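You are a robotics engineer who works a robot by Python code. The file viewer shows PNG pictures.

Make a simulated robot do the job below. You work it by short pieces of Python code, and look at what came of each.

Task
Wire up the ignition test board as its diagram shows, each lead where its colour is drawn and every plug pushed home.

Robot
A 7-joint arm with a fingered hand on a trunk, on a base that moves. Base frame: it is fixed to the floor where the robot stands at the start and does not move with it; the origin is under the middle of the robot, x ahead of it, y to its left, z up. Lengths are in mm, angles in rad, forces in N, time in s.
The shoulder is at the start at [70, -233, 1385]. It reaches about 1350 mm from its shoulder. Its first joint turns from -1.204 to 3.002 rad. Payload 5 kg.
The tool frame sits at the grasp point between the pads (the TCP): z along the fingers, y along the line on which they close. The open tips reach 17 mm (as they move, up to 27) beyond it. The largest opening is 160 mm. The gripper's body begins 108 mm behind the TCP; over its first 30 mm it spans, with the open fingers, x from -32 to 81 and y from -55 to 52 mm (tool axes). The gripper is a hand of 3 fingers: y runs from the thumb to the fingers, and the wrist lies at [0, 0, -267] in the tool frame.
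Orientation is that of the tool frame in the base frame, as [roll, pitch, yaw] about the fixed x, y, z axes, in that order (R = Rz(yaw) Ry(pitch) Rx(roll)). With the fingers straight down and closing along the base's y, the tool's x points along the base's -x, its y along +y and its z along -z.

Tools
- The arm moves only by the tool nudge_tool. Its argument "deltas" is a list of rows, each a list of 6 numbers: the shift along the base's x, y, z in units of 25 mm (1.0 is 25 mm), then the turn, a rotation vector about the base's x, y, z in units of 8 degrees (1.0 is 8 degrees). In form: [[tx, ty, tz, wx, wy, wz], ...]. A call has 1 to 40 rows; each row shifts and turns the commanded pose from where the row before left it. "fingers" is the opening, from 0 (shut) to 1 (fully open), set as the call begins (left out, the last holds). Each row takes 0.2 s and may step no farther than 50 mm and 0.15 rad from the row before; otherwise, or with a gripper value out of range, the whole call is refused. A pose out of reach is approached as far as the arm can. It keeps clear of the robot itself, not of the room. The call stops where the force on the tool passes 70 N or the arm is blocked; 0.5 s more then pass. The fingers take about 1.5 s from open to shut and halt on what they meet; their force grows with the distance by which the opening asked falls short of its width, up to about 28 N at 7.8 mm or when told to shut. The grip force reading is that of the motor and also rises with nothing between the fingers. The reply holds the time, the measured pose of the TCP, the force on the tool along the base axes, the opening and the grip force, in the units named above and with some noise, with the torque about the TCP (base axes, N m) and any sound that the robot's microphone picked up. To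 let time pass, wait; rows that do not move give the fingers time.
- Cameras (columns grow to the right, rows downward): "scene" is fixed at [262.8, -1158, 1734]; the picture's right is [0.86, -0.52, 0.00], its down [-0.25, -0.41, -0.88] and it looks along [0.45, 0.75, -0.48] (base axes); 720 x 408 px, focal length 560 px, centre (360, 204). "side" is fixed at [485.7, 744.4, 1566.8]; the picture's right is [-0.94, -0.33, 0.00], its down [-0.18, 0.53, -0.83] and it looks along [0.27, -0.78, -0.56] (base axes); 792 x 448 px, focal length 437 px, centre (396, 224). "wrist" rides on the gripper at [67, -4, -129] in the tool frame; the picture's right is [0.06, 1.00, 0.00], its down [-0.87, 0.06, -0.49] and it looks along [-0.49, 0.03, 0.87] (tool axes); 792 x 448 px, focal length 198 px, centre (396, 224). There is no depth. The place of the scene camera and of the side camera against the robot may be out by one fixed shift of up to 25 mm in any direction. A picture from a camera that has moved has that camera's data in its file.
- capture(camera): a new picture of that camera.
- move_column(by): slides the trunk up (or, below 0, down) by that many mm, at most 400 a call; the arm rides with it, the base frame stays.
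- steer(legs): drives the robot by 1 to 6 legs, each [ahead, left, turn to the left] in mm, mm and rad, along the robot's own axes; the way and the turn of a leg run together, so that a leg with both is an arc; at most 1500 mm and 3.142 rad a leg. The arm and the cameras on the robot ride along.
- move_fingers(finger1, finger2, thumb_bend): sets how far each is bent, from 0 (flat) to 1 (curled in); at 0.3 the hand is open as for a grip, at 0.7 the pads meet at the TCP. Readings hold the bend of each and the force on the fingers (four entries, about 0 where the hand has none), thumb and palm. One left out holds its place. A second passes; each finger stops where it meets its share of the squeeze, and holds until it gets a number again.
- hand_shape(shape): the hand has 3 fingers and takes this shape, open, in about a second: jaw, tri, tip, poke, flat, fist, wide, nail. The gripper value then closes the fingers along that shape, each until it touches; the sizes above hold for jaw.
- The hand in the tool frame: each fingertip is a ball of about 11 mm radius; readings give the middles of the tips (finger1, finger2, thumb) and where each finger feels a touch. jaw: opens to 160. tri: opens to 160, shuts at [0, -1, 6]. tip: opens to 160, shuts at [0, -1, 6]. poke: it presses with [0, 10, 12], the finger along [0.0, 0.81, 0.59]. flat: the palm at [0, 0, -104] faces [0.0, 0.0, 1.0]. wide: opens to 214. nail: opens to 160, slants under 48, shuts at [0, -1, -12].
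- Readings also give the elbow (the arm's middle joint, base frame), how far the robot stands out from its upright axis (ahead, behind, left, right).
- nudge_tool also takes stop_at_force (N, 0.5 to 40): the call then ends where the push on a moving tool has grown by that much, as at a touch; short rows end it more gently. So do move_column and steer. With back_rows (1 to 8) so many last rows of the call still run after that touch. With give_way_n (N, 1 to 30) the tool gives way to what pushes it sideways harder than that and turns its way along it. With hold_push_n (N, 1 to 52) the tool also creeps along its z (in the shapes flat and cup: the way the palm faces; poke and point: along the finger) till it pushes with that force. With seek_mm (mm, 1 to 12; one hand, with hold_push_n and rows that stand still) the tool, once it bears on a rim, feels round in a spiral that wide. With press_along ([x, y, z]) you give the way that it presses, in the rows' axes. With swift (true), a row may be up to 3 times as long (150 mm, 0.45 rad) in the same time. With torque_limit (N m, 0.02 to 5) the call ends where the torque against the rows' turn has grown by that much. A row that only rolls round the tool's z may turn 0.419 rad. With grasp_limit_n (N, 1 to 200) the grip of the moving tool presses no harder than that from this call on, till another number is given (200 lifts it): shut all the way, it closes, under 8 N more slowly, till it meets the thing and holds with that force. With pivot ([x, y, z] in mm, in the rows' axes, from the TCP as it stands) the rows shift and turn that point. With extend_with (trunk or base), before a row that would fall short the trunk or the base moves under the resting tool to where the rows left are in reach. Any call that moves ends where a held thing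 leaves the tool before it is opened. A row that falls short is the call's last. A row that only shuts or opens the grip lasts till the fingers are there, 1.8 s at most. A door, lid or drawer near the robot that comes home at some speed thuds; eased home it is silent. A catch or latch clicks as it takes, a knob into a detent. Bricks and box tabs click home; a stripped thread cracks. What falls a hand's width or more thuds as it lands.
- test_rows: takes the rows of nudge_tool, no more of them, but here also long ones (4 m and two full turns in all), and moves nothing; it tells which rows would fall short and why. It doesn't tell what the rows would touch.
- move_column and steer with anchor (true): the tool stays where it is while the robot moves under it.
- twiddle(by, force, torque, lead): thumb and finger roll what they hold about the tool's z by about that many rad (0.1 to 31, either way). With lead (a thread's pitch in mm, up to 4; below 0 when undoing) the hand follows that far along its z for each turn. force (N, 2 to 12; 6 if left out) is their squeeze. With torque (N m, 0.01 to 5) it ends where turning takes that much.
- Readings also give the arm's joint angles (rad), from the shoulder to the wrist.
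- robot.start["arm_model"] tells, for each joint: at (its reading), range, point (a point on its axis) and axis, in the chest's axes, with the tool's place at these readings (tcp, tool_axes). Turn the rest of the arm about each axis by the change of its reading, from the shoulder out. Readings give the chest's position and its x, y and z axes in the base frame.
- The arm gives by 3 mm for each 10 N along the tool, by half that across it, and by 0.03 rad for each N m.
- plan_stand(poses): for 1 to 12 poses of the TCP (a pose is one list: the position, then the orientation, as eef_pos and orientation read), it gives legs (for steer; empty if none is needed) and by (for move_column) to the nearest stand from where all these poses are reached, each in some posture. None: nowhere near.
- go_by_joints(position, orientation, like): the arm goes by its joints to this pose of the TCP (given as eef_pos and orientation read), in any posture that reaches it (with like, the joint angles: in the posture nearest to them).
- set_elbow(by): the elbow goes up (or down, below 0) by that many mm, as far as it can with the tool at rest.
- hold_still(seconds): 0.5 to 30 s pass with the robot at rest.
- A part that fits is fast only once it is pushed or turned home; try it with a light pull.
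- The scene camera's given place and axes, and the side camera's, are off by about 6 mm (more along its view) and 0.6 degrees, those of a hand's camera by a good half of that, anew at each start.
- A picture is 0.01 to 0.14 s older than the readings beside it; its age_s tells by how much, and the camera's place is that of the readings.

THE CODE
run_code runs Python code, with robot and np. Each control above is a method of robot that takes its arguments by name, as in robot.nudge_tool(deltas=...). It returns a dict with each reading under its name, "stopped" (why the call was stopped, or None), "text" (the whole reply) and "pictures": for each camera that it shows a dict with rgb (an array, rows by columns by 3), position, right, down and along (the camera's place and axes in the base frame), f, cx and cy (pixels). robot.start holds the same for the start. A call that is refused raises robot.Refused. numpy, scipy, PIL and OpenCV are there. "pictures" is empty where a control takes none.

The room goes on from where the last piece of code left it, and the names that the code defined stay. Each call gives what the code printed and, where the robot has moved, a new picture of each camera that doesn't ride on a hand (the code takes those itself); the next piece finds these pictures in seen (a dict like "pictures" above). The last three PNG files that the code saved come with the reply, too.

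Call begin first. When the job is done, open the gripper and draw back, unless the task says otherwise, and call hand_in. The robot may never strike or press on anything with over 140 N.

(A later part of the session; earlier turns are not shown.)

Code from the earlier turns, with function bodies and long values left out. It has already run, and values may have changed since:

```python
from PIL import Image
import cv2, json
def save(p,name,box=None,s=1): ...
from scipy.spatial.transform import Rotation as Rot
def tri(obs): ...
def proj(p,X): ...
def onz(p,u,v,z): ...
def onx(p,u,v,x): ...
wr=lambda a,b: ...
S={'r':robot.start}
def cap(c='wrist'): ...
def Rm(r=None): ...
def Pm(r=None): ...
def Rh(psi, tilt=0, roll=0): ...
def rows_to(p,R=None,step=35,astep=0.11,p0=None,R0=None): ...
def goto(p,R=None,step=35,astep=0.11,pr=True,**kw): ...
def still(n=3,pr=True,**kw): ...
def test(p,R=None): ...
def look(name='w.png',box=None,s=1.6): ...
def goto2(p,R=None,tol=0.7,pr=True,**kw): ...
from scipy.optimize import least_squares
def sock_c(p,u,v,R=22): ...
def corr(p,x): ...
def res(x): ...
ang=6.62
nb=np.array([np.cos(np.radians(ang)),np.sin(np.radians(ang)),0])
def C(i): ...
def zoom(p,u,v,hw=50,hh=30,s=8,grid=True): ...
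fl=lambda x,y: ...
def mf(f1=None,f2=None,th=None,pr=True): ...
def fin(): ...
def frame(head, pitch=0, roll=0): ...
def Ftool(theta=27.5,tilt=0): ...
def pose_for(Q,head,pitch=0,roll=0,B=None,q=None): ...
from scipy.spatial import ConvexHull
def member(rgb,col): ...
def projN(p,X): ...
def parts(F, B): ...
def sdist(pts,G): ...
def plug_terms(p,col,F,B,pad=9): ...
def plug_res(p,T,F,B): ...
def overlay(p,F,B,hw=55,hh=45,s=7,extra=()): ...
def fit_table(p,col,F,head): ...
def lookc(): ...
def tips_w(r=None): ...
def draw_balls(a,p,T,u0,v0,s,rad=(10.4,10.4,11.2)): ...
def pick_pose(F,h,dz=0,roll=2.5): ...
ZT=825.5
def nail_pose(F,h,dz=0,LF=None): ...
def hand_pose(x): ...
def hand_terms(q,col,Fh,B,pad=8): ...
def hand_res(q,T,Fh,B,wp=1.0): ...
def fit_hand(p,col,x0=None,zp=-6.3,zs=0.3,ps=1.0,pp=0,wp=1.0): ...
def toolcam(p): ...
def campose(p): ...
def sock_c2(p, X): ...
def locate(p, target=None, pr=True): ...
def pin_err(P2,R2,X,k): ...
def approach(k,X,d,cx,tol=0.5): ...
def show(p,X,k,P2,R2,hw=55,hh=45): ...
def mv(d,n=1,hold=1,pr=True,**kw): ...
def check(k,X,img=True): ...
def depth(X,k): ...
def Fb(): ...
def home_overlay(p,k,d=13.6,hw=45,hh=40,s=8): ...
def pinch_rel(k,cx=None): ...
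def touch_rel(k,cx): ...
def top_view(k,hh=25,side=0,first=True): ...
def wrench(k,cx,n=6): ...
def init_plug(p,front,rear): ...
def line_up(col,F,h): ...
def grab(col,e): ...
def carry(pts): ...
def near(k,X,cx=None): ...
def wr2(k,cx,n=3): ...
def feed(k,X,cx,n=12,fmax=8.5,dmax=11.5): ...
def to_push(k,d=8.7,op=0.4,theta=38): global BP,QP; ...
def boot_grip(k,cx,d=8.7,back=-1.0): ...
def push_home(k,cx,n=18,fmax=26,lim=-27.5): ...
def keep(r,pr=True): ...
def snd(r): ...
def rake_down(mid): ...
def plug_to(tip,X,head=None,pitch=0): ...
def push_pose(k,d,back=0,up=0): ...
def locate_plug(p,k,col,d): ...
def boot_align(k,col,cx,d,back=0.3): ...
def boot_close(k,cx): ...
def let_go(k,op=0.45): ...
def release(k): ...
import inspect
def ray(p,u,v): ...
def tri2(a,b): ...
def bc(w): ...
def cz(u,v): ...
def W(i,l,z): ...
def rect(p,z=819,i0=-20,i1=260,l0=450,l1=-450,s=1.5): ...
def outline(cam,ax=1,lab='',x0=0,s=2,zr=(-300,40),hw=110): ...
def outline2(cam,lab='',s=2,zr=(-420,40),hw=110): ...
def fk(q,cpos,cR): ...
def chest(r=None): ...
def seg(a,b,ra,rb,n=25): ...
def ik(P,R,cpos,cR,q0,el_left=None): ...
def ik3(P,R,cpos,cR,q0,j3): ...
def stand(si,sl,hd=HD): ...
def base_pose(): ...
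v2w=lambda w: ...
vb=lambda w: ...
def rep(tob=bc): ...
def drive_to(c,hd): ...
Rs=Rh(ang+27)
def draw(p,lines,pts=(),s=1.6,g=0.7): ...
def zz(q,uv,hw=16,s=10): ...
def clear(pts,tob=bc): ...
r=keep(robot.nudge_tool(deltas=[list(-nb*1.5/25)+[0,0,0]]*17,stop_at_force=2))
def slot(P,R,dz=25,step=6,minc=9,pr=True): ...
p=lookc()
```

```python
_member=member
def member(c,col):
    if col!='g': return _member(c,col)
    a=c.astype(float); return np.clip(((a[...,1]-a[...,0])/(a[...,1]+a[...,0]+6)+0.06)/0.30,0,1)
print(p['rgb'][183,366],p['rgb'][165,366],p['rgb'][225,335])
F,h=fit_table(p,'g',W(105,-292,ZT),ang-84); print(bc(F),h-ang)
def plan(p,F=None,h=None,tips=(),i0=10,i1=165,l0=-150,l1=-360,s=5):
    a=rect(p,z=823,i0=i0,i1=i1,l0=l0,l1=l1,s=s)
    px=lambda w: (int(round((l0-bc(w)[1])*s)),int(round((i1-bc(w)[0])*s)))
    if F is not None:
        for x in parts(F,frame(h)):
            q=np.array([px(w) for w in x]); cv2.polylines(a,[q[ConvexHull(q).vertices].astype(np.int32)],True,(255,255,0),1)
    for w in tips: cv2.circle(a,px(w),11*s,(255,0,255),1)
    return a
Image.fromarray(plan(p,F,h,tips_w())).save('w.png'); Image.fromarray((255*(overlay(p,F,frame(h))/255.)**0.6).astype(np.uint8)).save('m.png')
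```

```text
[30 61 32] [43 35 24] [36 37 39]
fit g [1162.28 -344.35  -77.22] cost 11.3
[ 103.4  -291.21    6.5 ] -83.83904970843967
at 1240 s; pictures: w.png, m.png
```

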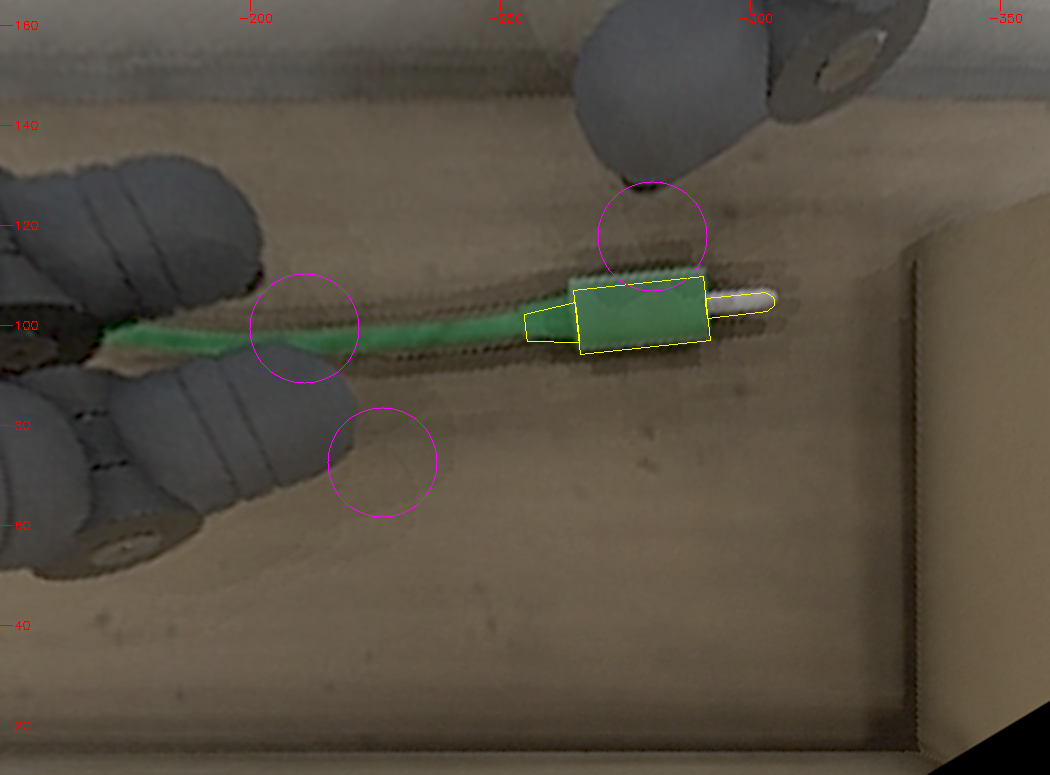

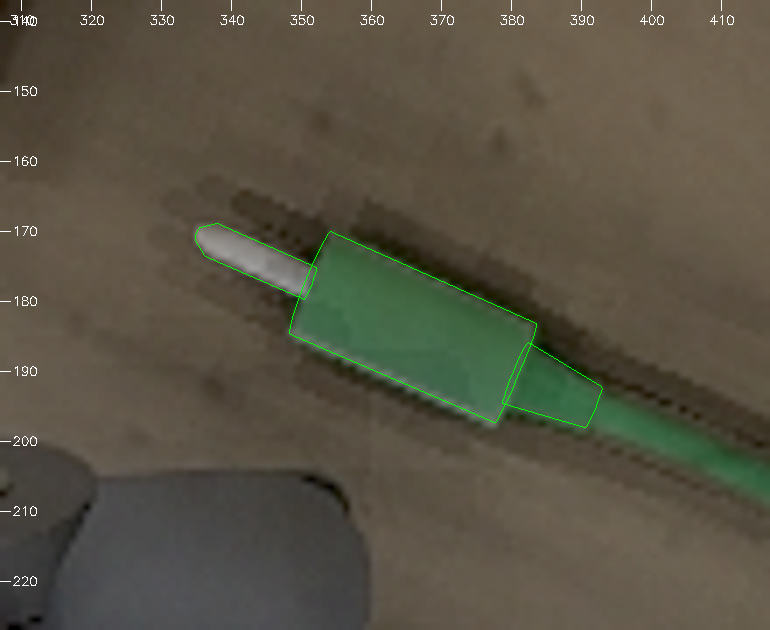

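```python
def Rsl(psi,roll=0): return Rot.from_rotvec(nb*np.radians(roll)).as_matrix()@Rh(ang+psi)
TH=np.array([0.4,-35.2,-12.8])
def th_pose(i,l,hgt,psi,roll=6):
    R=Rsl(psi,roll); return W(i,l,819+hgt)-R@TH,R
def margins(P,R):
    pts=np.array([[81,-12,-140],[81,8,-140],[85,0,-148],[-50,-8,-140],[-50,8,-140],[-13,-82,-59],[13,-82,-59],[26,82,-60],[-26,82,-60]])
    i=np.array([bc(P+R@x)[0] for x in pts]); return round(i.min()-14.3,1),round(160.6-i.max(),1)
for a in [(120,-299,12,27),(112,-299,12,18),(105,-299,12,7),(101,-295,12,0),(101,-280,12,0)]:
    P_,R_=th_pose(*a); print(a,bc(P_).round(1),margins(P_,R_),[bc(P_+R_@np.array(t)).round().tolist() for t in S['r']['fingertips']],bc(P_+R_@[0,0,-267]).round())
P_,R_=th_pose(120,-299,30,27); slot(P_,R_,dz=15,step=4); goto2(P_,R_,tol=0.8,pr=False,step=4); still(2,False); rep(); print(Fb())
p=lookc(); F,h=fit_table(p,'g',F,h); print(bc(F),h-ang,[bc(t).round(1) for t in tips_w()])
Image.fromarray(plan(p,F,h,tips_w())).save('w.png'); Image.fromarray(draw(p,[])).save('m.png')
```

```text
(120, -299, 12, 27) [ 104.4 -266.3    2.6] (np.float64(14.3), np.float64(7.4)) [[75.0, -245.0, 16.0], [102.0, -230.0, 17.0], [120.0, -299.0, 12.0]] [ 104. -294.  268.]
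(112, -299, 12, 18) [ 101.5 -264.2    2.8] (np.float64(6.4), np.float64(9.1)) [[76.0, -239.0, 17.0], [105.0, -228.0, 17.0], [112.0, -299.0, 12.0]] [ 102. -292.  268.]
(105, -299, 12, 7) [ 101.1 -262.9    2.9] (np.float64(2.4), np.float64(8.9)) [[81.0, -233.0, 18.0], [112.0, -228.0, 17.0], [105.0, -299.0, 12.0]] [ 101. -291.  268.]
(101, -295, 12, 0) [ 101.4 -258.7    2.9] (np.float64(2.1), np.float64(9.2)) [[85.0, -227.0, 18.0], [116.0, -225.0, 17.0], [101.0, -295.0, 12.0]] [ 101. -287.  268.]
(101, -280, 12, 0) [ 101.4 -243.7    2.9] (np.float64(2.1), np.float64(9.2)) [[85.0, -212.0, 18.0], [116.0, -210.0, 17.0], [101.0, -280.0, 12.0]] [ 101. -272.  268.]
tcp [ 103. -258.   29.] q [ 1.5   1.12 -2.17  1.45 -0.81  0.04  1.13] el [  64. -636.  644.] J5 [  99. -298.  388.] sh [-491. -742.  690.] (161, 27) (30, 15) (37, 15) 
tcp [ 107. -266.   20.] q [ 1.49  1.12 -2.17  1.45 -0.79  0.03  1.14] el [  66. -640.  640.] J5 [ 103. -306.  379.] sh [-492. -741.  690.] (158, 25) (32, 11) (41, 11) 
tcp [ 104. -266.   20.] q [ 1.48  1.12 -2.16  1.45 -0.79  0.03  1.13] el [  65. -642.  640.] J5 [ 101. -308.  379.] sh [-492. -741.  690.] (157, 26) (30, 14) (39, 14) 
[ 0.13 -0.14  0.02]
view 159
fit g [1159.73 -344.31  -79.69] cost 48.9
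[ 100.87 -290.88    6.5 ] -86.31360234322847 [array([  74.9, -245. ,   34. ]), array([ 101.9, -229.7,   35. ]), array([ 119.7, -299.1,   29.4])]
at 1244 s; pictures: scene, side, w.png, m.png
```

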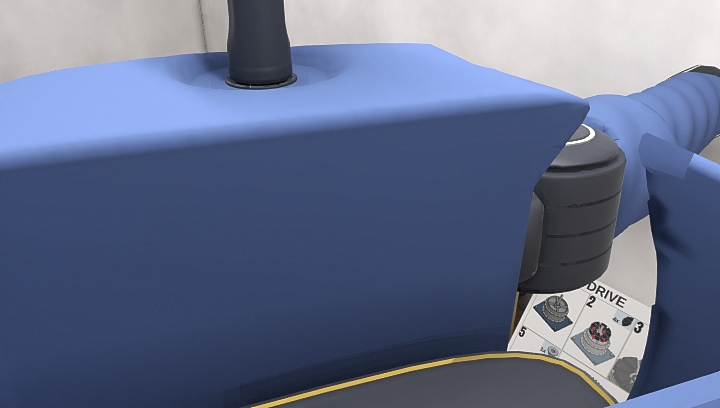

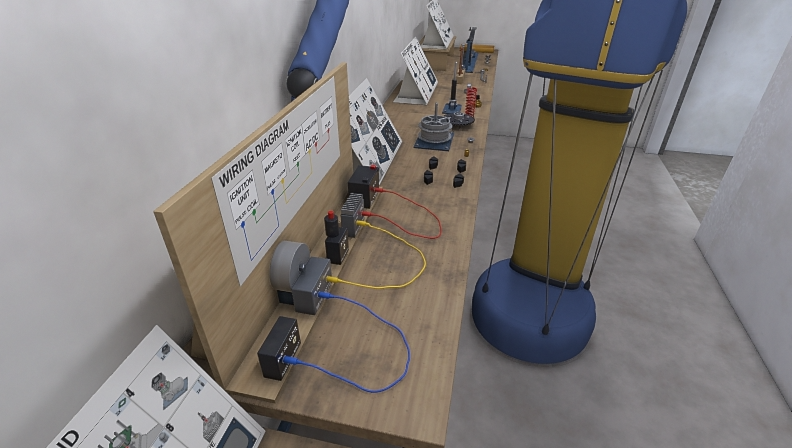

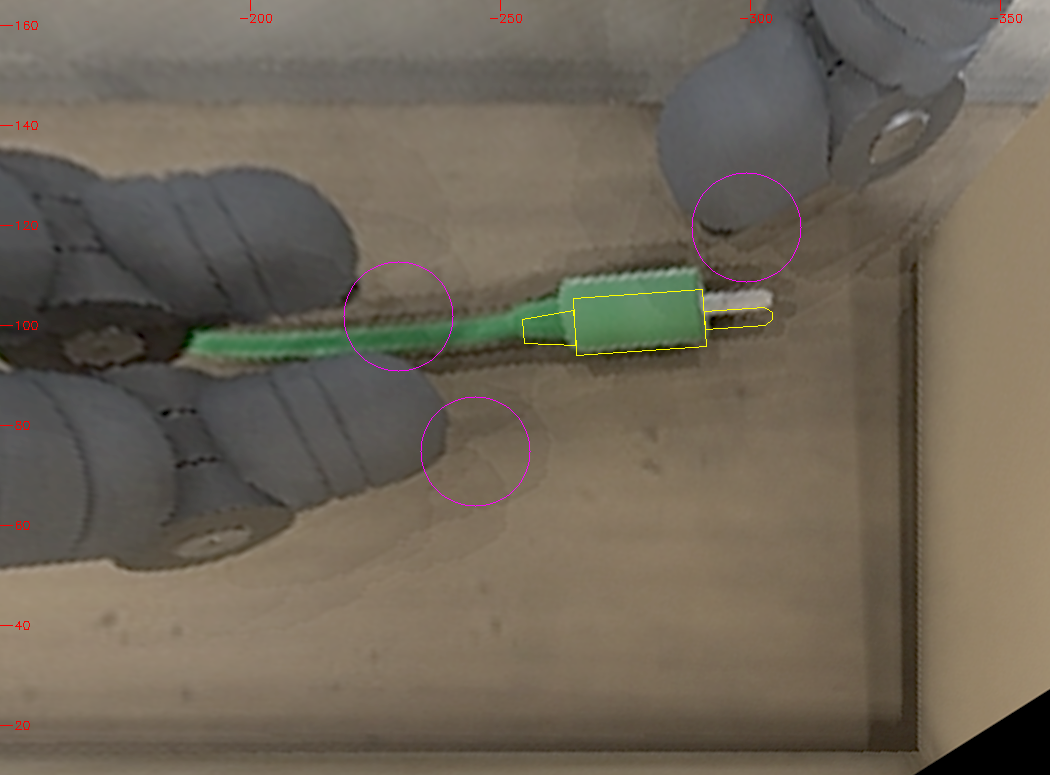

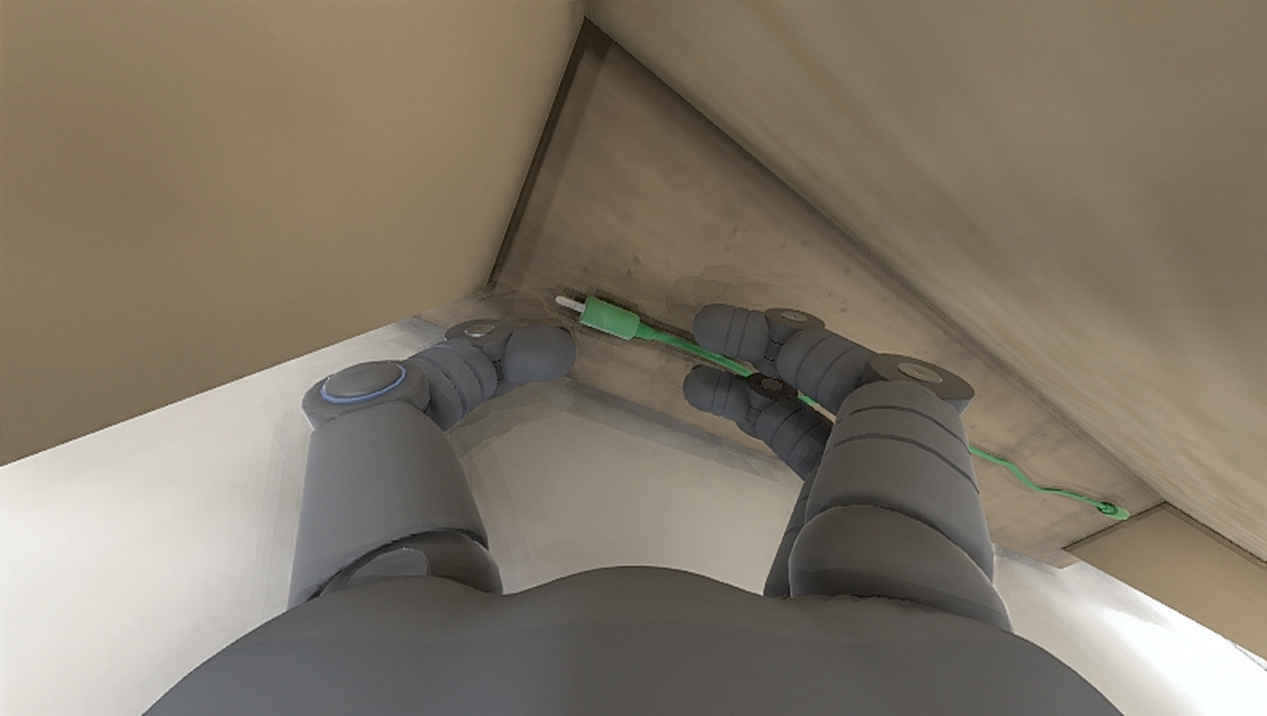

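```python
def fit_table(p,col,F,head):
    x=np.array([F[0],F[1],head],float)
    for it in range(4):
        T=plug_terms(p,col,np.array([x[0],x[1],ZT]),frame(x[2]))
        f=lambda y:plug_res(p,T,np.array([y[0],y[1],ZT]),frame(y[2]))
        jac=lambda y: np.column_stack([(f(y+e)-f(y-e))/(2*e.max()) for e in np.diag([.15,.15,.5])])
        s=least_squares(f,x,jac=jac,method='lm'); x=s.x
    print('fit',col,x,'cost',round(s.cost,1))
    return np.array([x[0],x[1],ZT]),x[2]
F,h=fit_table(p,'g',W(103.4,-291.2,ZT),ang-84); print(bc(F),h-ang)
r=keep(robot.nudge_tool(deltas=[[0,0,-0.06,0,0,0]]*15,stop_at_force=1.5)); fin(); print([bc(t).round(1) for t in tips_w()]); rep()
```

```text
fit g [1159.64 -344.6   -80.46] cost 48.7
[ 100.75 -291.15    6.5 ] -87.07629514009122
t 1247.6 pos [1159.0, -318.9, 822.5] ori [3.042, 0.052, -2.561] F [-0.8, 1.2, 0.4] w 48.7 gf 0.0 stop stopped in row 14: the force on the tool changed by as much as was asked; the commanded pose now lies on the row's line, as far along as the tool got
  bend [0.62, 0.62, 0.46] tips [[15.9, 33.5, -11.4], [-15.1, 35.0, -10.6], [0.4, -35.2, -12.8]] ff [0.1, 0.0, 0.0, 0.0, 0.1, 0.0] gf 0.0 F [-0.8, 1.2, 0.4] {}
[array([  73.8, -244.2,   17.3]), array([ 100.8, -228.9,   18.3]), array([ 118.6, -298.4,   12.7])]
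tcp [ 103. -266.    4.] q [ 1.45  1.11 -2.15  1.43 -0.77  0.03  1.13] el [  62. -635.  631.] J5 [ 100. -307.  362.] sh [-492. -741.  690.] (147, 29) (26, 15) (38, 15) stopped in row 14: the force on the tool changed by as much as was asked; the commanded pose now lies on the row's line, as far along as the tool got
at 1248 s; pictures: scene, side
```

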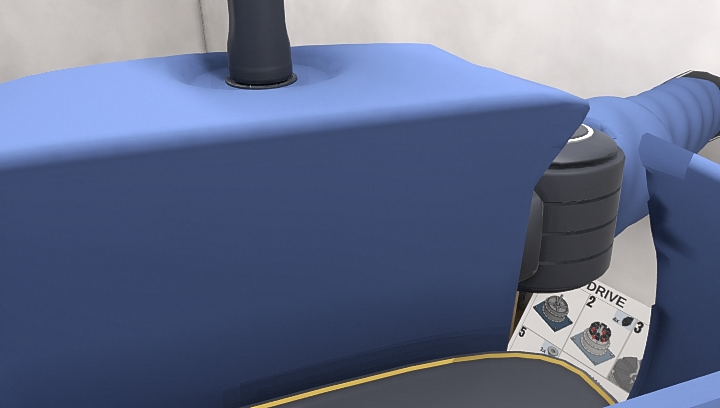

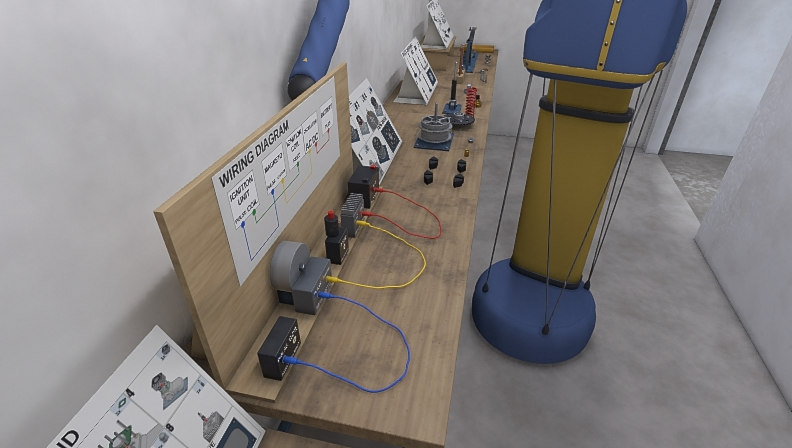

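```python
print(p['rgb'][197,380],p['rgb'][175,380],p['rgb'][225,335],p['rgb'][215,385])
ims=[]
def sweep(*a,roll=6):
    P_,R_=th_pose(*a,roll=roll); r=goto(P_,R_,step=2.5,astep=0.035,pr=False,stop_at_force=3); still(2,False); rep()
    print(Fb(),margins(Pm(),Rm()),[bc(t).round(1).tolist() for t in tips_w()],S['r'].get('touch'))
    p=lookc(); return p
for a in [(111,-299,13.2,18),(104,-298,13.2,5)]:
    p=sweep(*a); ims.append(plan(p,None,None,tips_w(),i0=40,i1=150,l0=-200,l1=-340))
Image.fromarray(np.hstack(ims)).save('w.png')
```

```text
[50 92 52] [68 56 39] [55 57 60] [65 55 41]
tcp [ 102. -265.    4.] q [ 1.44  1.11 -2.12  1.42 -0.8   0.03  1.25] el [  61. -634.  626.] J5 [ 100. -302.  363.] sh [-492. -741.  690.] (143, 29) (25, 15) (38, 15) 
[ 0.41 -0.03 -0.44] (np.float64(8.4), np.float64(8.1)) [[75.9, -240.0, 18.0], [104.6, -228.1, 18.2], [113.5, -299.3, 13.4]] None
view 160
tcp [ 103. -265.    5.] q [ 1.43  1.11 -2.11  1.42 -0.79  0.02  1.26] el [  62. -636.  626.] J5 [ 100. -303.  364.] sh [-492. -741.  690.] (143, 29) (26, 14) (38, 14) 
[0.62 1.11 0.52] (np.float64(7.7), np.float64(8.2)) [[77.1, -239.9, 18.7], [106.0, -228.5, 19.1], [113.9, -299.8, 14.1]] [None, None, [10.9, -66.9, -22.9]]
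view 161
at 1252 s; pictures: scene, side, w.png
```

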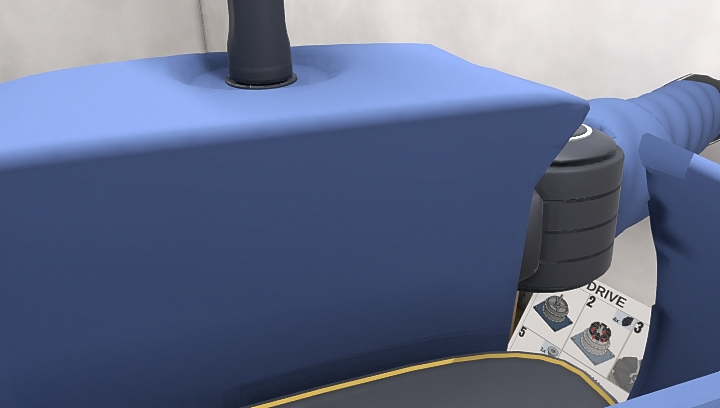

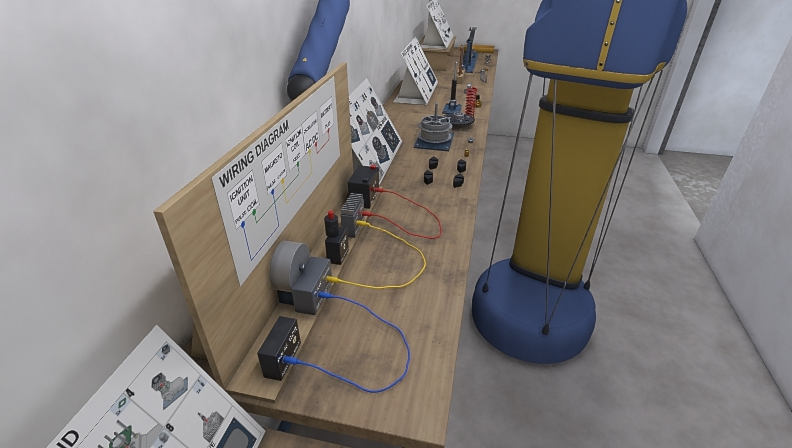

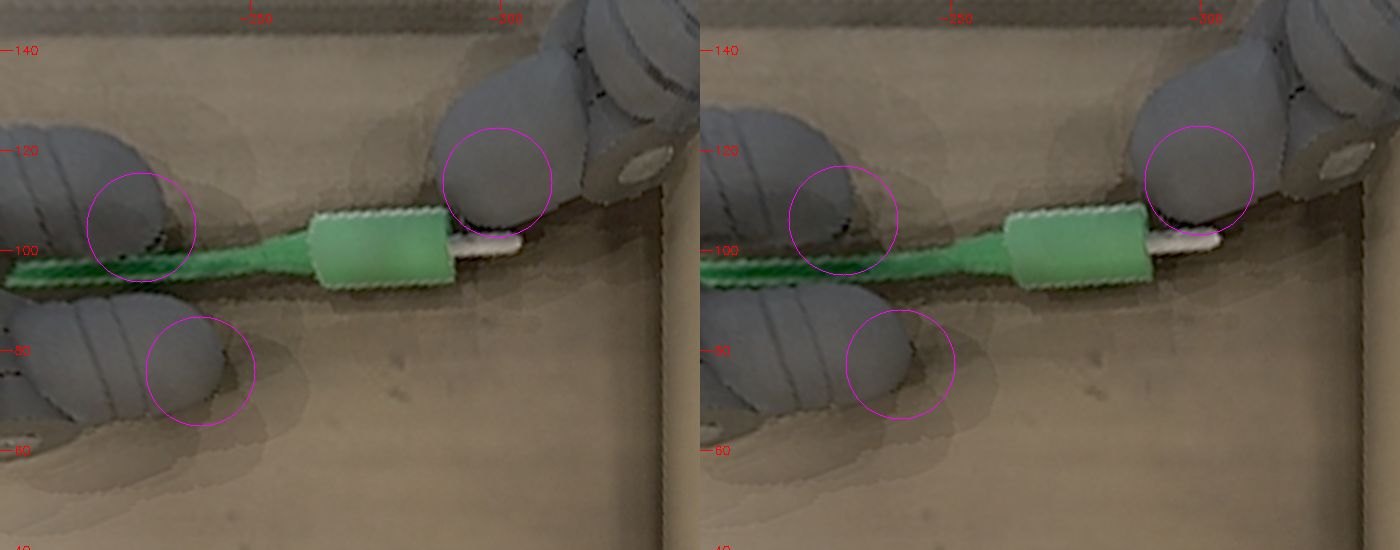

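```python
ims=[]
for a in [(110,-294,13.2,16),(105,-291,13.2,8),(101,-288,13.2,2),(101,-281,13.2,2)]:
    p=sweep(*a); ims.append(plan(p,None,None,tips_w(),i0=40,i1=150,l0=-190,l1=-330))
Image.fromarray(np.vstack([np.hstack(ims[:2]),np.hstack(ims[2:])])).save('w.png')
```

```text
tcp [ 101. -260.    4.] q [ 1.42  1.1  -2.1   1.42 -0.8   0.02  1.31] el [  60. -632.  624.] J5 [  98. -297.  363.] sh [-490. -741.  691.] (140, 30) (24, 16) (36, 16) 
[1.46 2.05 0.43] (np.float64(5.5), np.float64(9.0)) [[76.7, -233.8, 18.1], [106.0, -223.6, 18.3], [110.9, -295.2, 13.4]] [None, None, [10.5, -71.1, -32.7]]
view 162
tcp [ 100. -259.    4.] q [ 1.42  1.1  -2.09  1.41 -0.81  0.03  1.32] el [  58. -630.  623.] J5 [  98. -294.  364.] sh [-490. -741.  691.] (139, 32) (24, 16) (36, 16) 
[0.7  0.11 2.18] (np.float64(4.8), np.float64(9.4)) [[76.1, -231.9, 18.7], [105.6, -222.1, 18.7], [110.2, -295.5, 11.6]] [None, None, [0.5, -36.8, -0.9]]
view 163
tcp [ 102. -256.    6.] q [ 1.41  1.1  -2.08  1.4  -0.83  0.03  1.37] el [  60. -628.  621.] J5 [ 101. -290.  365.] sh [-490. -741.  691.] (138, 31) (26, 14) (39, 14) 
[4.35 1.93 4.53] (np.float64(5.3), np.float64(7.4)) [[79.6, -228.0, 20.1], [109.6, -219.9, 19.9], [110.2, -291.9, 13.8]] [None, None, [11.1, -74.4, -38.6]]
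view 164
tcp [ 102. -256.    5.] q [ 1.4   1.1  -2.07  1.4  -0.83  0.04  1.37] el [  59. -629.  619.] J5 [ 102. -291.  365.] sh [-490. -741.  691.] (136, 31) (27, 12) (40, 12) 
[1.36 0.94 0.66] (np.float64(6.2), np.float64(6.4)) [[79.9, -227.6, 19.7], [109.9, -219.7, 19.4], [109.3, -291.6, 14.1]] [None, None, [11.0, -74.0, -39.7]]
view 165
at 1259 s; pictures: scene, side, w.png
```

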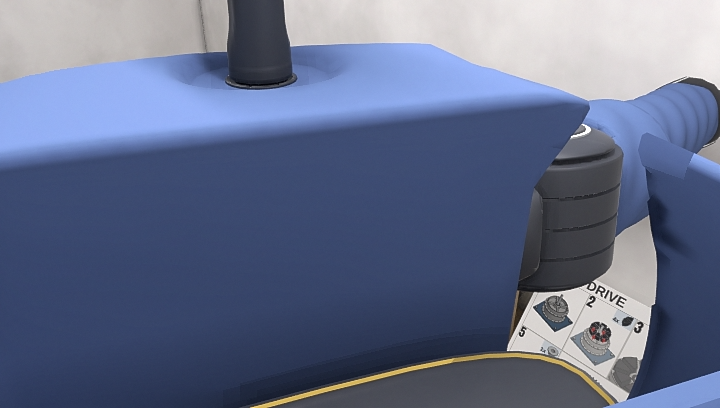

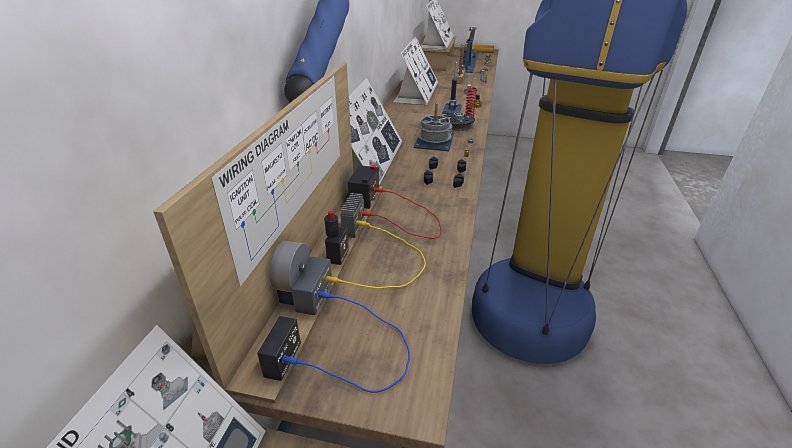

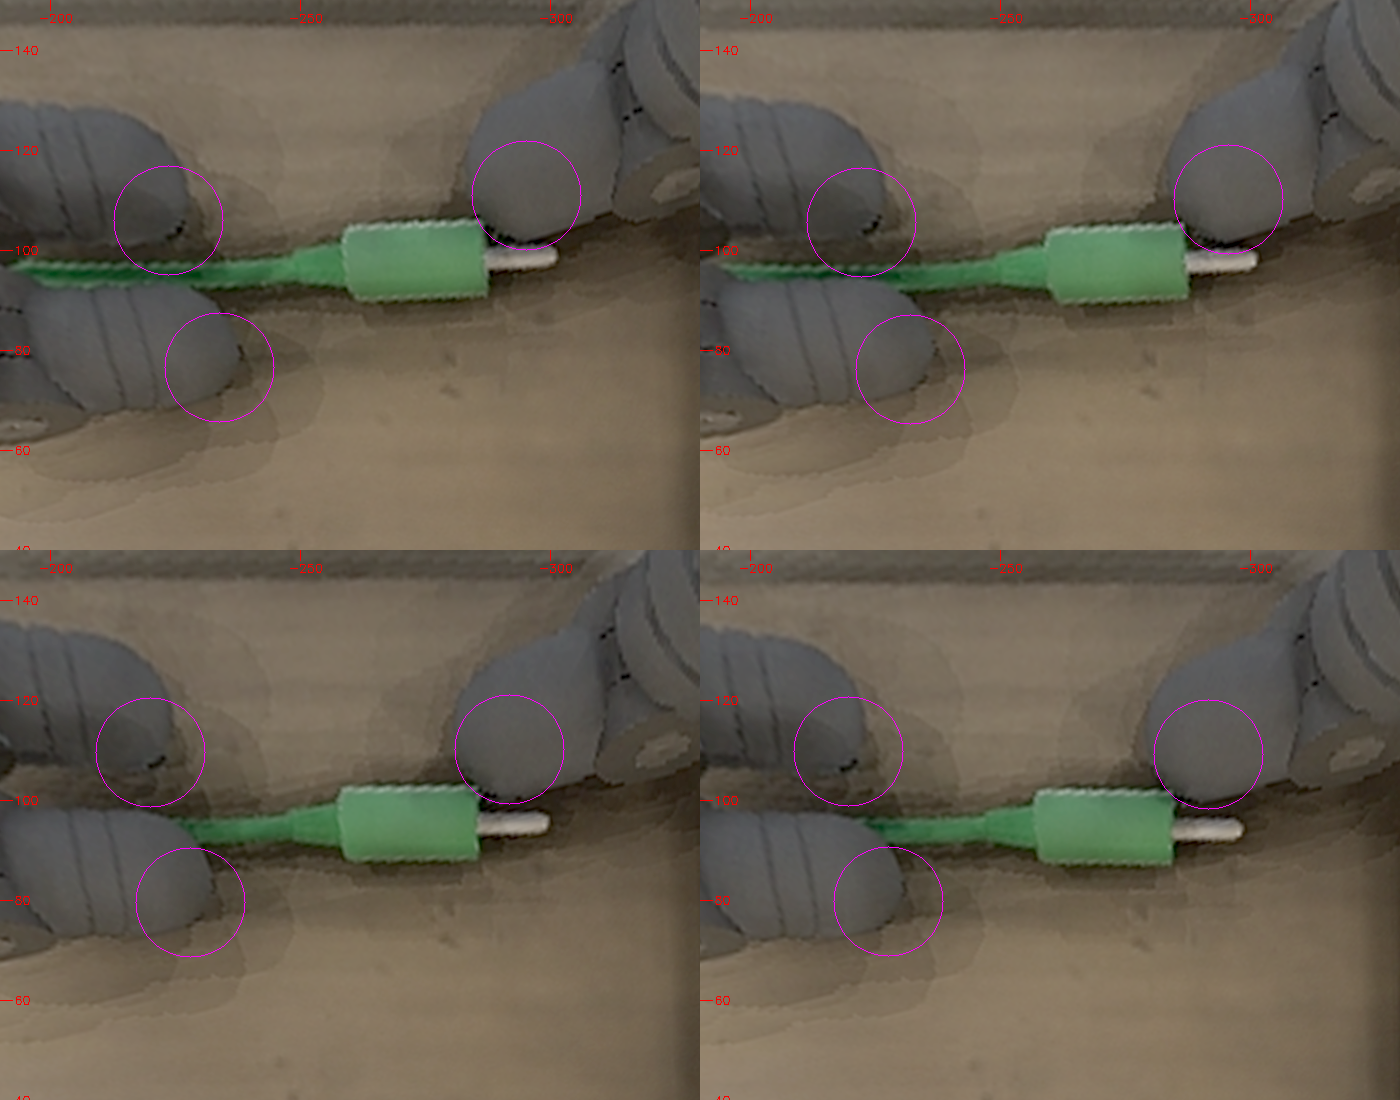

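```python
mv([2,2,6],2,1,pr=False); print(Fb(),S['r'].get('touch'))
goto(W(100,-250,845),Rsl(22,3),step=4,astep=0.035,pr=False,stop_at_force=3); rep()
goto2(W(95,-258,845),Rsl(33,0),step=3,astep=0.035,tol=1,pr=False,stop_at_force=3); still(2,False); rep(); print(Fb(),margins(Pm(),Rm()),S['r'].get('touch'))
p=lookc()
Image.fromarray((member(p['rgb'],'g')*255).astype(np.uint8)[150:270,320:480]).resize((800,600)).save('s.png')
F,h=fit_table(p,'g',W(94,-285,ZT),ang-90); print(bc(F),h-ang)
Pg,Rg=W(92,-275,819),Rsl(38); print(margins(Pg,Rg))
Image.fromarray(plan(p,F,h,[Pg+Rg@np.array(t) for t in S['r']['fingertips']])).save('w.png')
Image.fromarray((255*(overlay(p,F,frame(h))/255.)**0.6).astype(np.uint8)).save('m.png')
```

```text
[-0.37  0.24 -0.7 ] None
tcp [ 102. -250.   26.] q [ 1.45  1.08 -2.09  1.4  -0.89  0.04  1.21] el [  58. -617.  631.] J5 [  99. -271.  386.] sh [-490. -741.  691.] (147, 32) (28, 16) (37, 16) 
tcp [  95. -258.   27.] q [ 1.48  1.05 -2.14  1.4  -0.92  0.06  1.04] el [  56. -603.  638.] J5 [  90. -260.  388.] sh [-491. -741.  692.] (154, 35) (21, 24) (28, 24) 
[ 0.14 -0.07  0.4 ] (np.float64(9.1), np.float64(9.5)) None
view 166
fit g [1150.52 -340.04  -84.76] cost 43.7
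[  92.21 -285.57    6.5 ] -91.38177051882396
(np.float64(6.7), np.float64(7.9))
at 1264 s; pictures: scene, side, s.png, w.png, m.png
```

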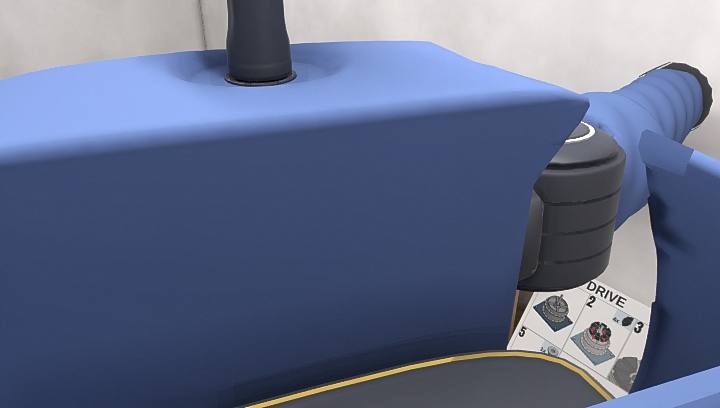

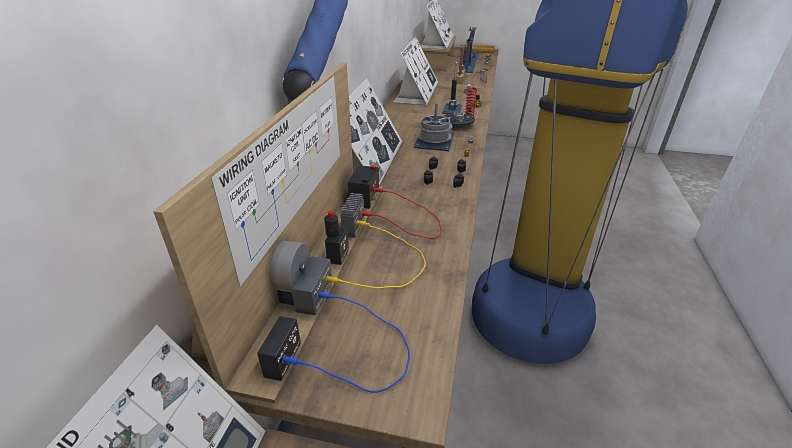

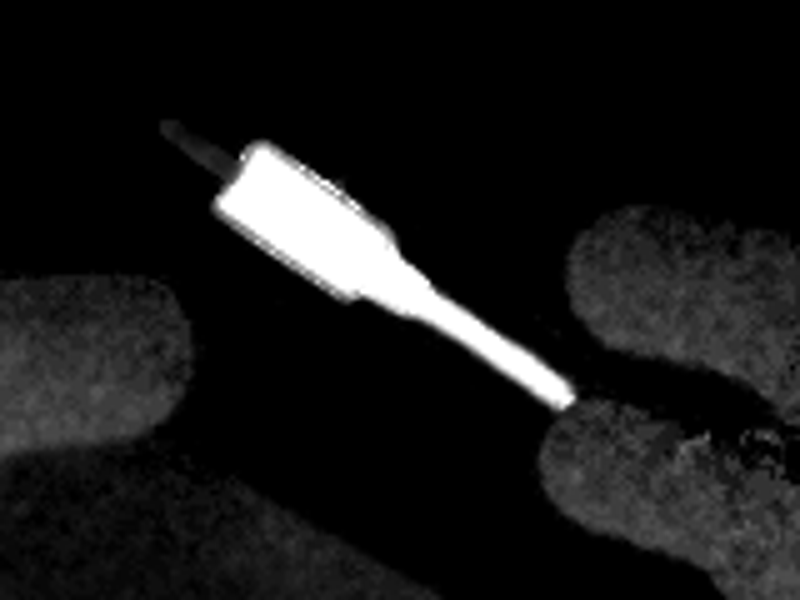

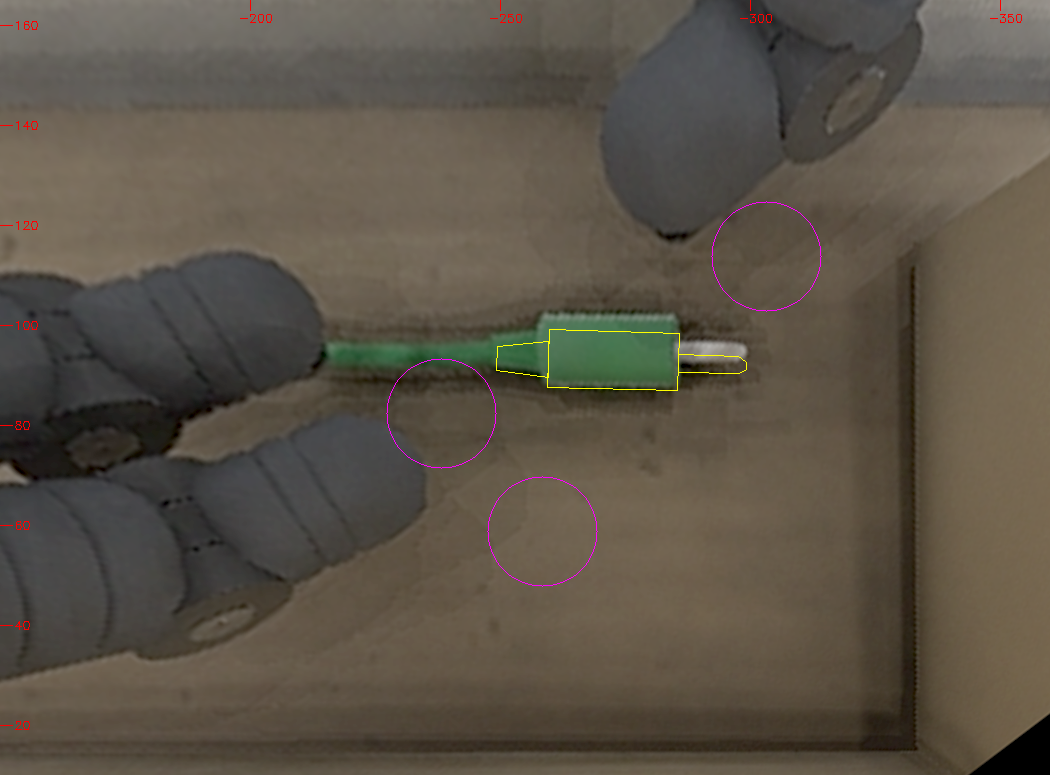

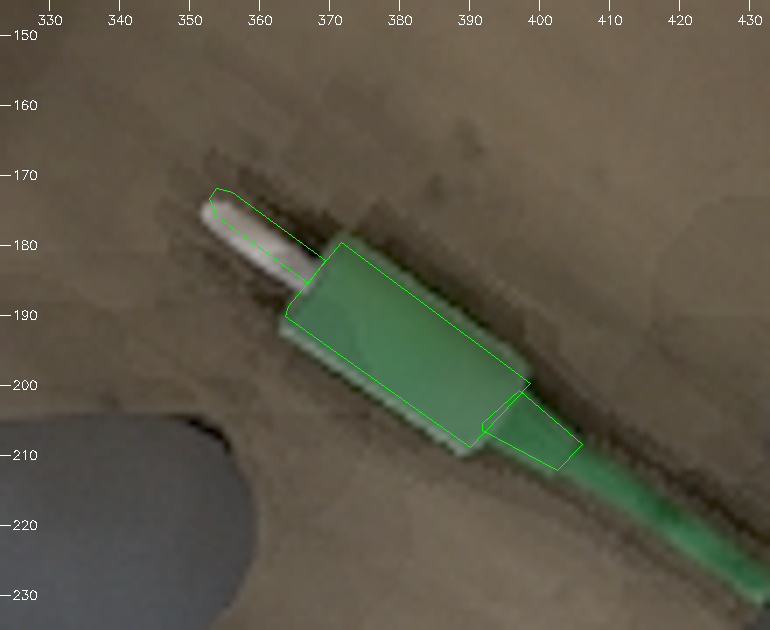

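```python
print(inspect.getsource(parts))
import types
new=set('W O AM Q0 AX PT QL T0 RT0 HD MV LN LM PV seg clear ik ik3 fk rep draw plan rect ray slot stand chest top al dn cp obs rows sc sd ok Rs Rv Pv Pg Rg TH TV bc cz zz tri2 sweep margins outline outline2 cT RT_ c0 R0_ pts Rt pm s0 pA pB pN v2w vb'.split())
def names(co):
    s=set(co.co_names)
    for c_ in co.co_consts:
        if isinstance(c_,types.CodeType): s|=names(c_)
    return s
for n_,f_ in list(globals().items()):
    if isinstance(f_,types.FunctionType) and n_ not in new and f_.__globals__ is globals():
        x=names(f_.__code__)&new
        if x: print(n_,x)
```

```text
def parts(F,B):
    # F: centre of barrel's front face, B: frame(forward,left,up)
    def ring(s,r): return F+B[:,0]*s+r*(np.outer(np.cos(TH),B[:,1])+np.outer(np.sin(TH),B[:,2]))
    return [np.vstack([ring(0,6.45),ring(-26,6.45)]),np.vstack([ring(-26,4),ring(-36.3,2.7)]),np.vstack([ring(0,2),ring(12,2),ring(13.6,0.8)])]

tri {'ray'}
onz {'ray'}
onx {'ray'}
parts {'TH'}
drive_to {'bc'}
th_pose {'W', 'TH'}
at 1264 s; pictures: none, as the robot has not moved
```

```python
THB=TH.copy(); TH=np.linspace(0,2*np.pi,24,endpoint=False)
def th_pose(i,l,hgt,psi,roll=6):
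    R=Rsl(psi,roll); return W(i,l,819+hgt)-R@THB,R
print(proj(p,onz(p,300,100,819)))
F,h=fit_table(p,'g',W(94,-285,ZT),ang-90); print(bc(F),h-ang)
r=goto2(W(91.5,-273,833),Rsl(38),step=3,astep=0.03,tol=0.8,pr=False,stop_at_force=3); print(r['stopped']); still(2,False); rep(); print(Fb(),margins(Pm(),Rm()),S['r'].get('touch'))
p=lookc(); F,h=fit_table(p,'g',F,h); print(bc(F),h-ang)
Image.fromarray(plan(p,F,h,tips_w())).save('w.png')
Image.fromarray((255*(overlay(p,F,frame(h),80,60,6)/255.)**0.6).astype(np.uint8)).save('m.png')
```

```text
[299.98  99.98]
fit g [1151.98 -339.46  -83.86] cost 8.3
[  93.73 -285.17    6.5 ] -90.48010716960631
None
tcp [  91. -272.   15.] q [ 1.47  1.07 -2.14  1.41 -0.9   0.04  0.96] el [  57. -612.  635.] J5 [  88. -275.  376.] sh [-491. -741.  692.] (151, 33) (18, 27) (26, 27) 
[0.4  0.43 0.12] (np.float64(6.0), np.float64(7.8)) None
view 167
fit g [1152.14 -338.5   -83.9 ] cost 5.2
[  94.   -284.23    6.5 ] -90.51628691561422
at 1269 s; pictures: scene, side, w.png, m.png
```

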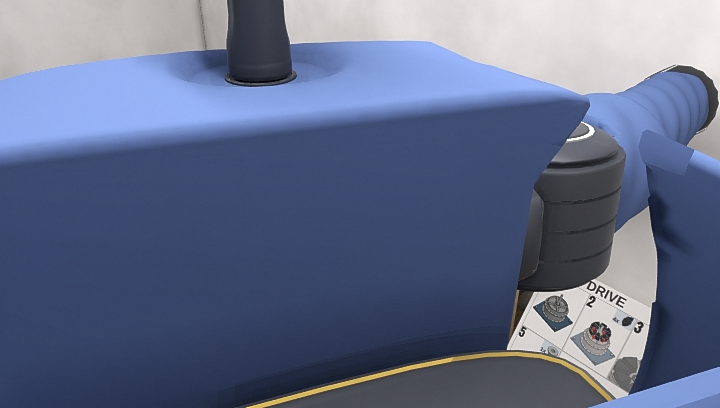

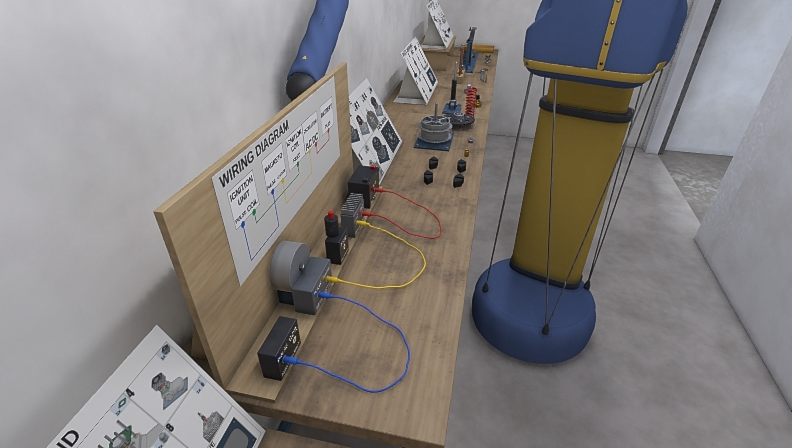

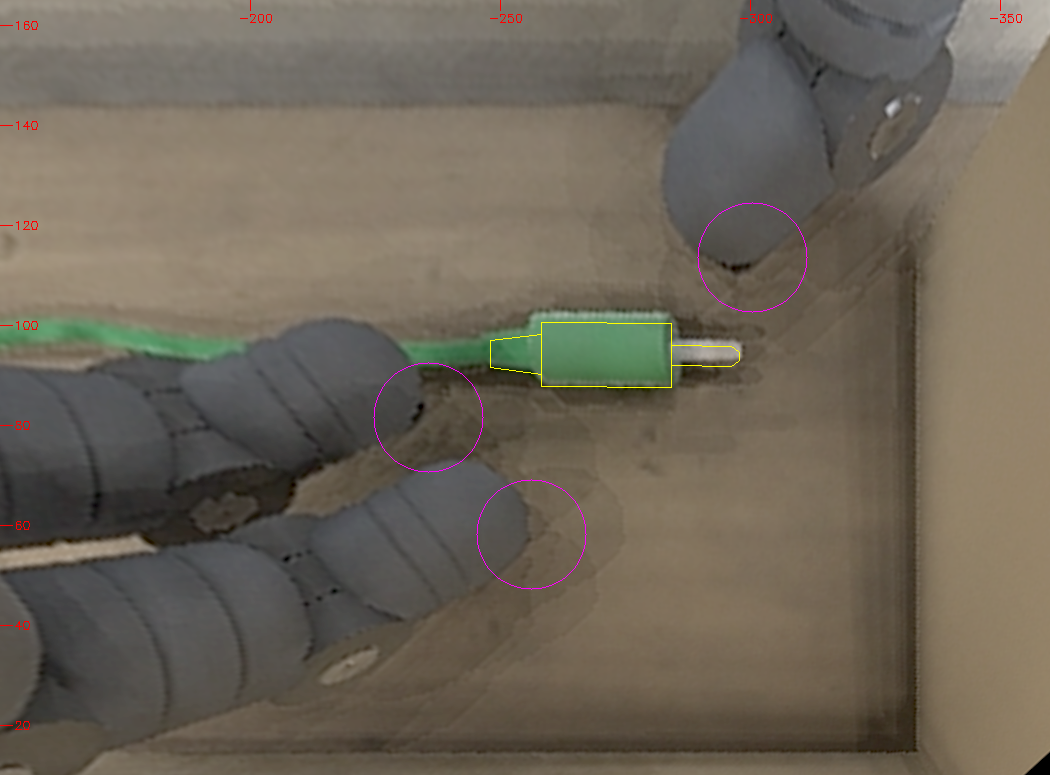

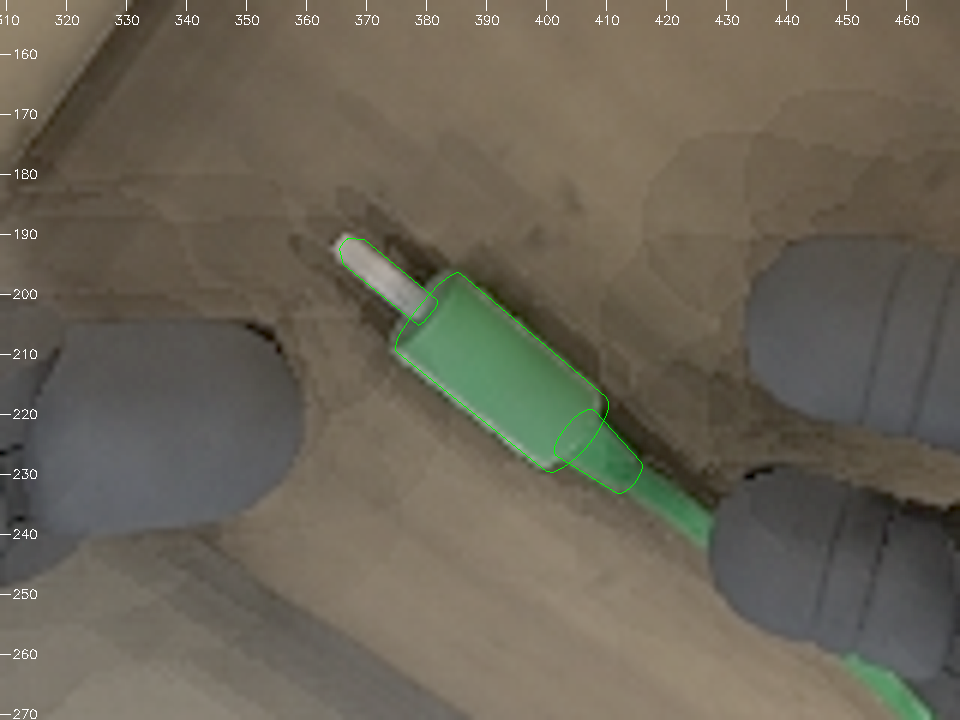

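```python
r=keep(robot.nudge_tool(deltas=[[0,0,-0.06,0,0,0]]*12,stop_at_force=2)); fin(); rep()
r=keep(robot.nudge_tool(deltas=[[0]*6]*3,hold_push_n=2)); fin(); print(bc(Pm()))
ims=[]
p=lookc(); ims.append(zoom(p,394,218,60,50,5))
for op in [0.22,0.16]:
    r=keep(robot.nudge_tool(deltas=[[0]*6]*5,hold_push_n=2,fingers=op,grasp_limit_n=4)); fin()
    p=lookc(); ims.append(zoom(p,394,218,60,50,5))
Image.fromarray((255*(np.hstack(ims)/255.)**0.6).astype(np.uint8)).save('m.png'); rep()
```

```text
t 1271.8 pos [1148.1, -326.6, 819.2] ori [3.138, -0.001, -2.355] F [0.2, 0.4, 0.5] w 48.7 gf 0.0 stop stopped in row 12: the force on the tool changed by as much as was asked; the commanded pose now lies on the row's line, as far along as the tool got
  bend [0.62, 0.62, 0.45] tips [[14.6, 33.6, -11.7], [-14.2, 34.8, -12.1], [0.2, -35.6, -13.4]] ff [0.1, 0.4, 0.0, 0.1, 0.0, 0.1] gf 0.0 F [0.2, 0.4, 0.5] {'touch': [None, [-18.0, 29.3, -0.3], None]}
tcp [  91. -272.    0.] q [ 1.46  1.05 -2.17  1.4  -0.87  0.06  0.96] el [  54. -604.  629.] J5 [  87. -275.  361.] sh [-491. -740.  690.] (144, 36) (14, 27) (25, 27) stopped in row 12: the force on the tool changed by as much as was asked; the commanded pose now lies on the row's line, as far along as the tool got
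t 1272.5 pos [1148.1, -327.1, 819.1] ori [3.138, -0.001, -2.355] F [-0.4, 0.3, 1.9] w 48.7 gf 0.0 stop None
  bend [0.62, 0.62, 0.45] tips [[14.6, 33.6, -11.7], [-14.2, 34.8, -12.1], [0.2, -35.6, -13.4]] ff [0.5, 1.4, 0.0, 0.1, 0.1, 0.0] gf 0.0 F [0.41, 0.61, 1.15] {'touch': [[13.9, 28.9, -1.0], [-15.9, 29.0, -0.7], None]}
[  91.3  -272.44    0.1 ]
view 168
t 1273.9 pos [1146.9, -326.0, 817.3] ori [3.138, -0.001, -2.355] F [-0.8, 0.3, 1.4] w 36.5 gf 4.1 stop stopped in row 3: the held thing left the tool; the commanded pose is now the measured one
  bend [0.66, 0.66, 0.52] tips [[15.1, 27.9, -13.1], [-14.8, 28.0, -13.5], [-0.3, -27.3, -13.5]] ff [0.1, 0.7, 0.0, 0.0, 0.4, 0.0] gf 4.1 F [0.45, 0.08, 1.18] {'touch': [None, [-17.5, 22.4, -3.1], None]}
view 169
t 1275.7 pos [1146.8, -326.4, 816.9] ori [3.14, -0.001, -2.355] F [0.1, -0.5, 2.6] w 31.1 gf 3.8 stop None
  bend [0.68, 0.68, 0.53] tips [[14.8, 24.5, -13.1], [-15.1, 26.2, -13.3], [-0.7, -25.2, -14.0]] ff [0.0, 1.1, 0.0, 0.0, 1.4, 0.1] gf 3.8 F [0.2, 0.23, 1.95] {'touch': [None, [-16.4, 20.4, -2.2], [0.9, -24.1, -3.6]]}
view 170
tcp [  90. -272.   -2.] q [ 1.46  1.05 -2.17  1.4  -0.87  0.05  0.96] el [  53. -602.  628.] J5 [  86. -274.  359.] sh [-491. -741.  690.] (143, 37) (13, 29) (24, 29)
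at 1276 s; pictures: scene, side, m.png
```

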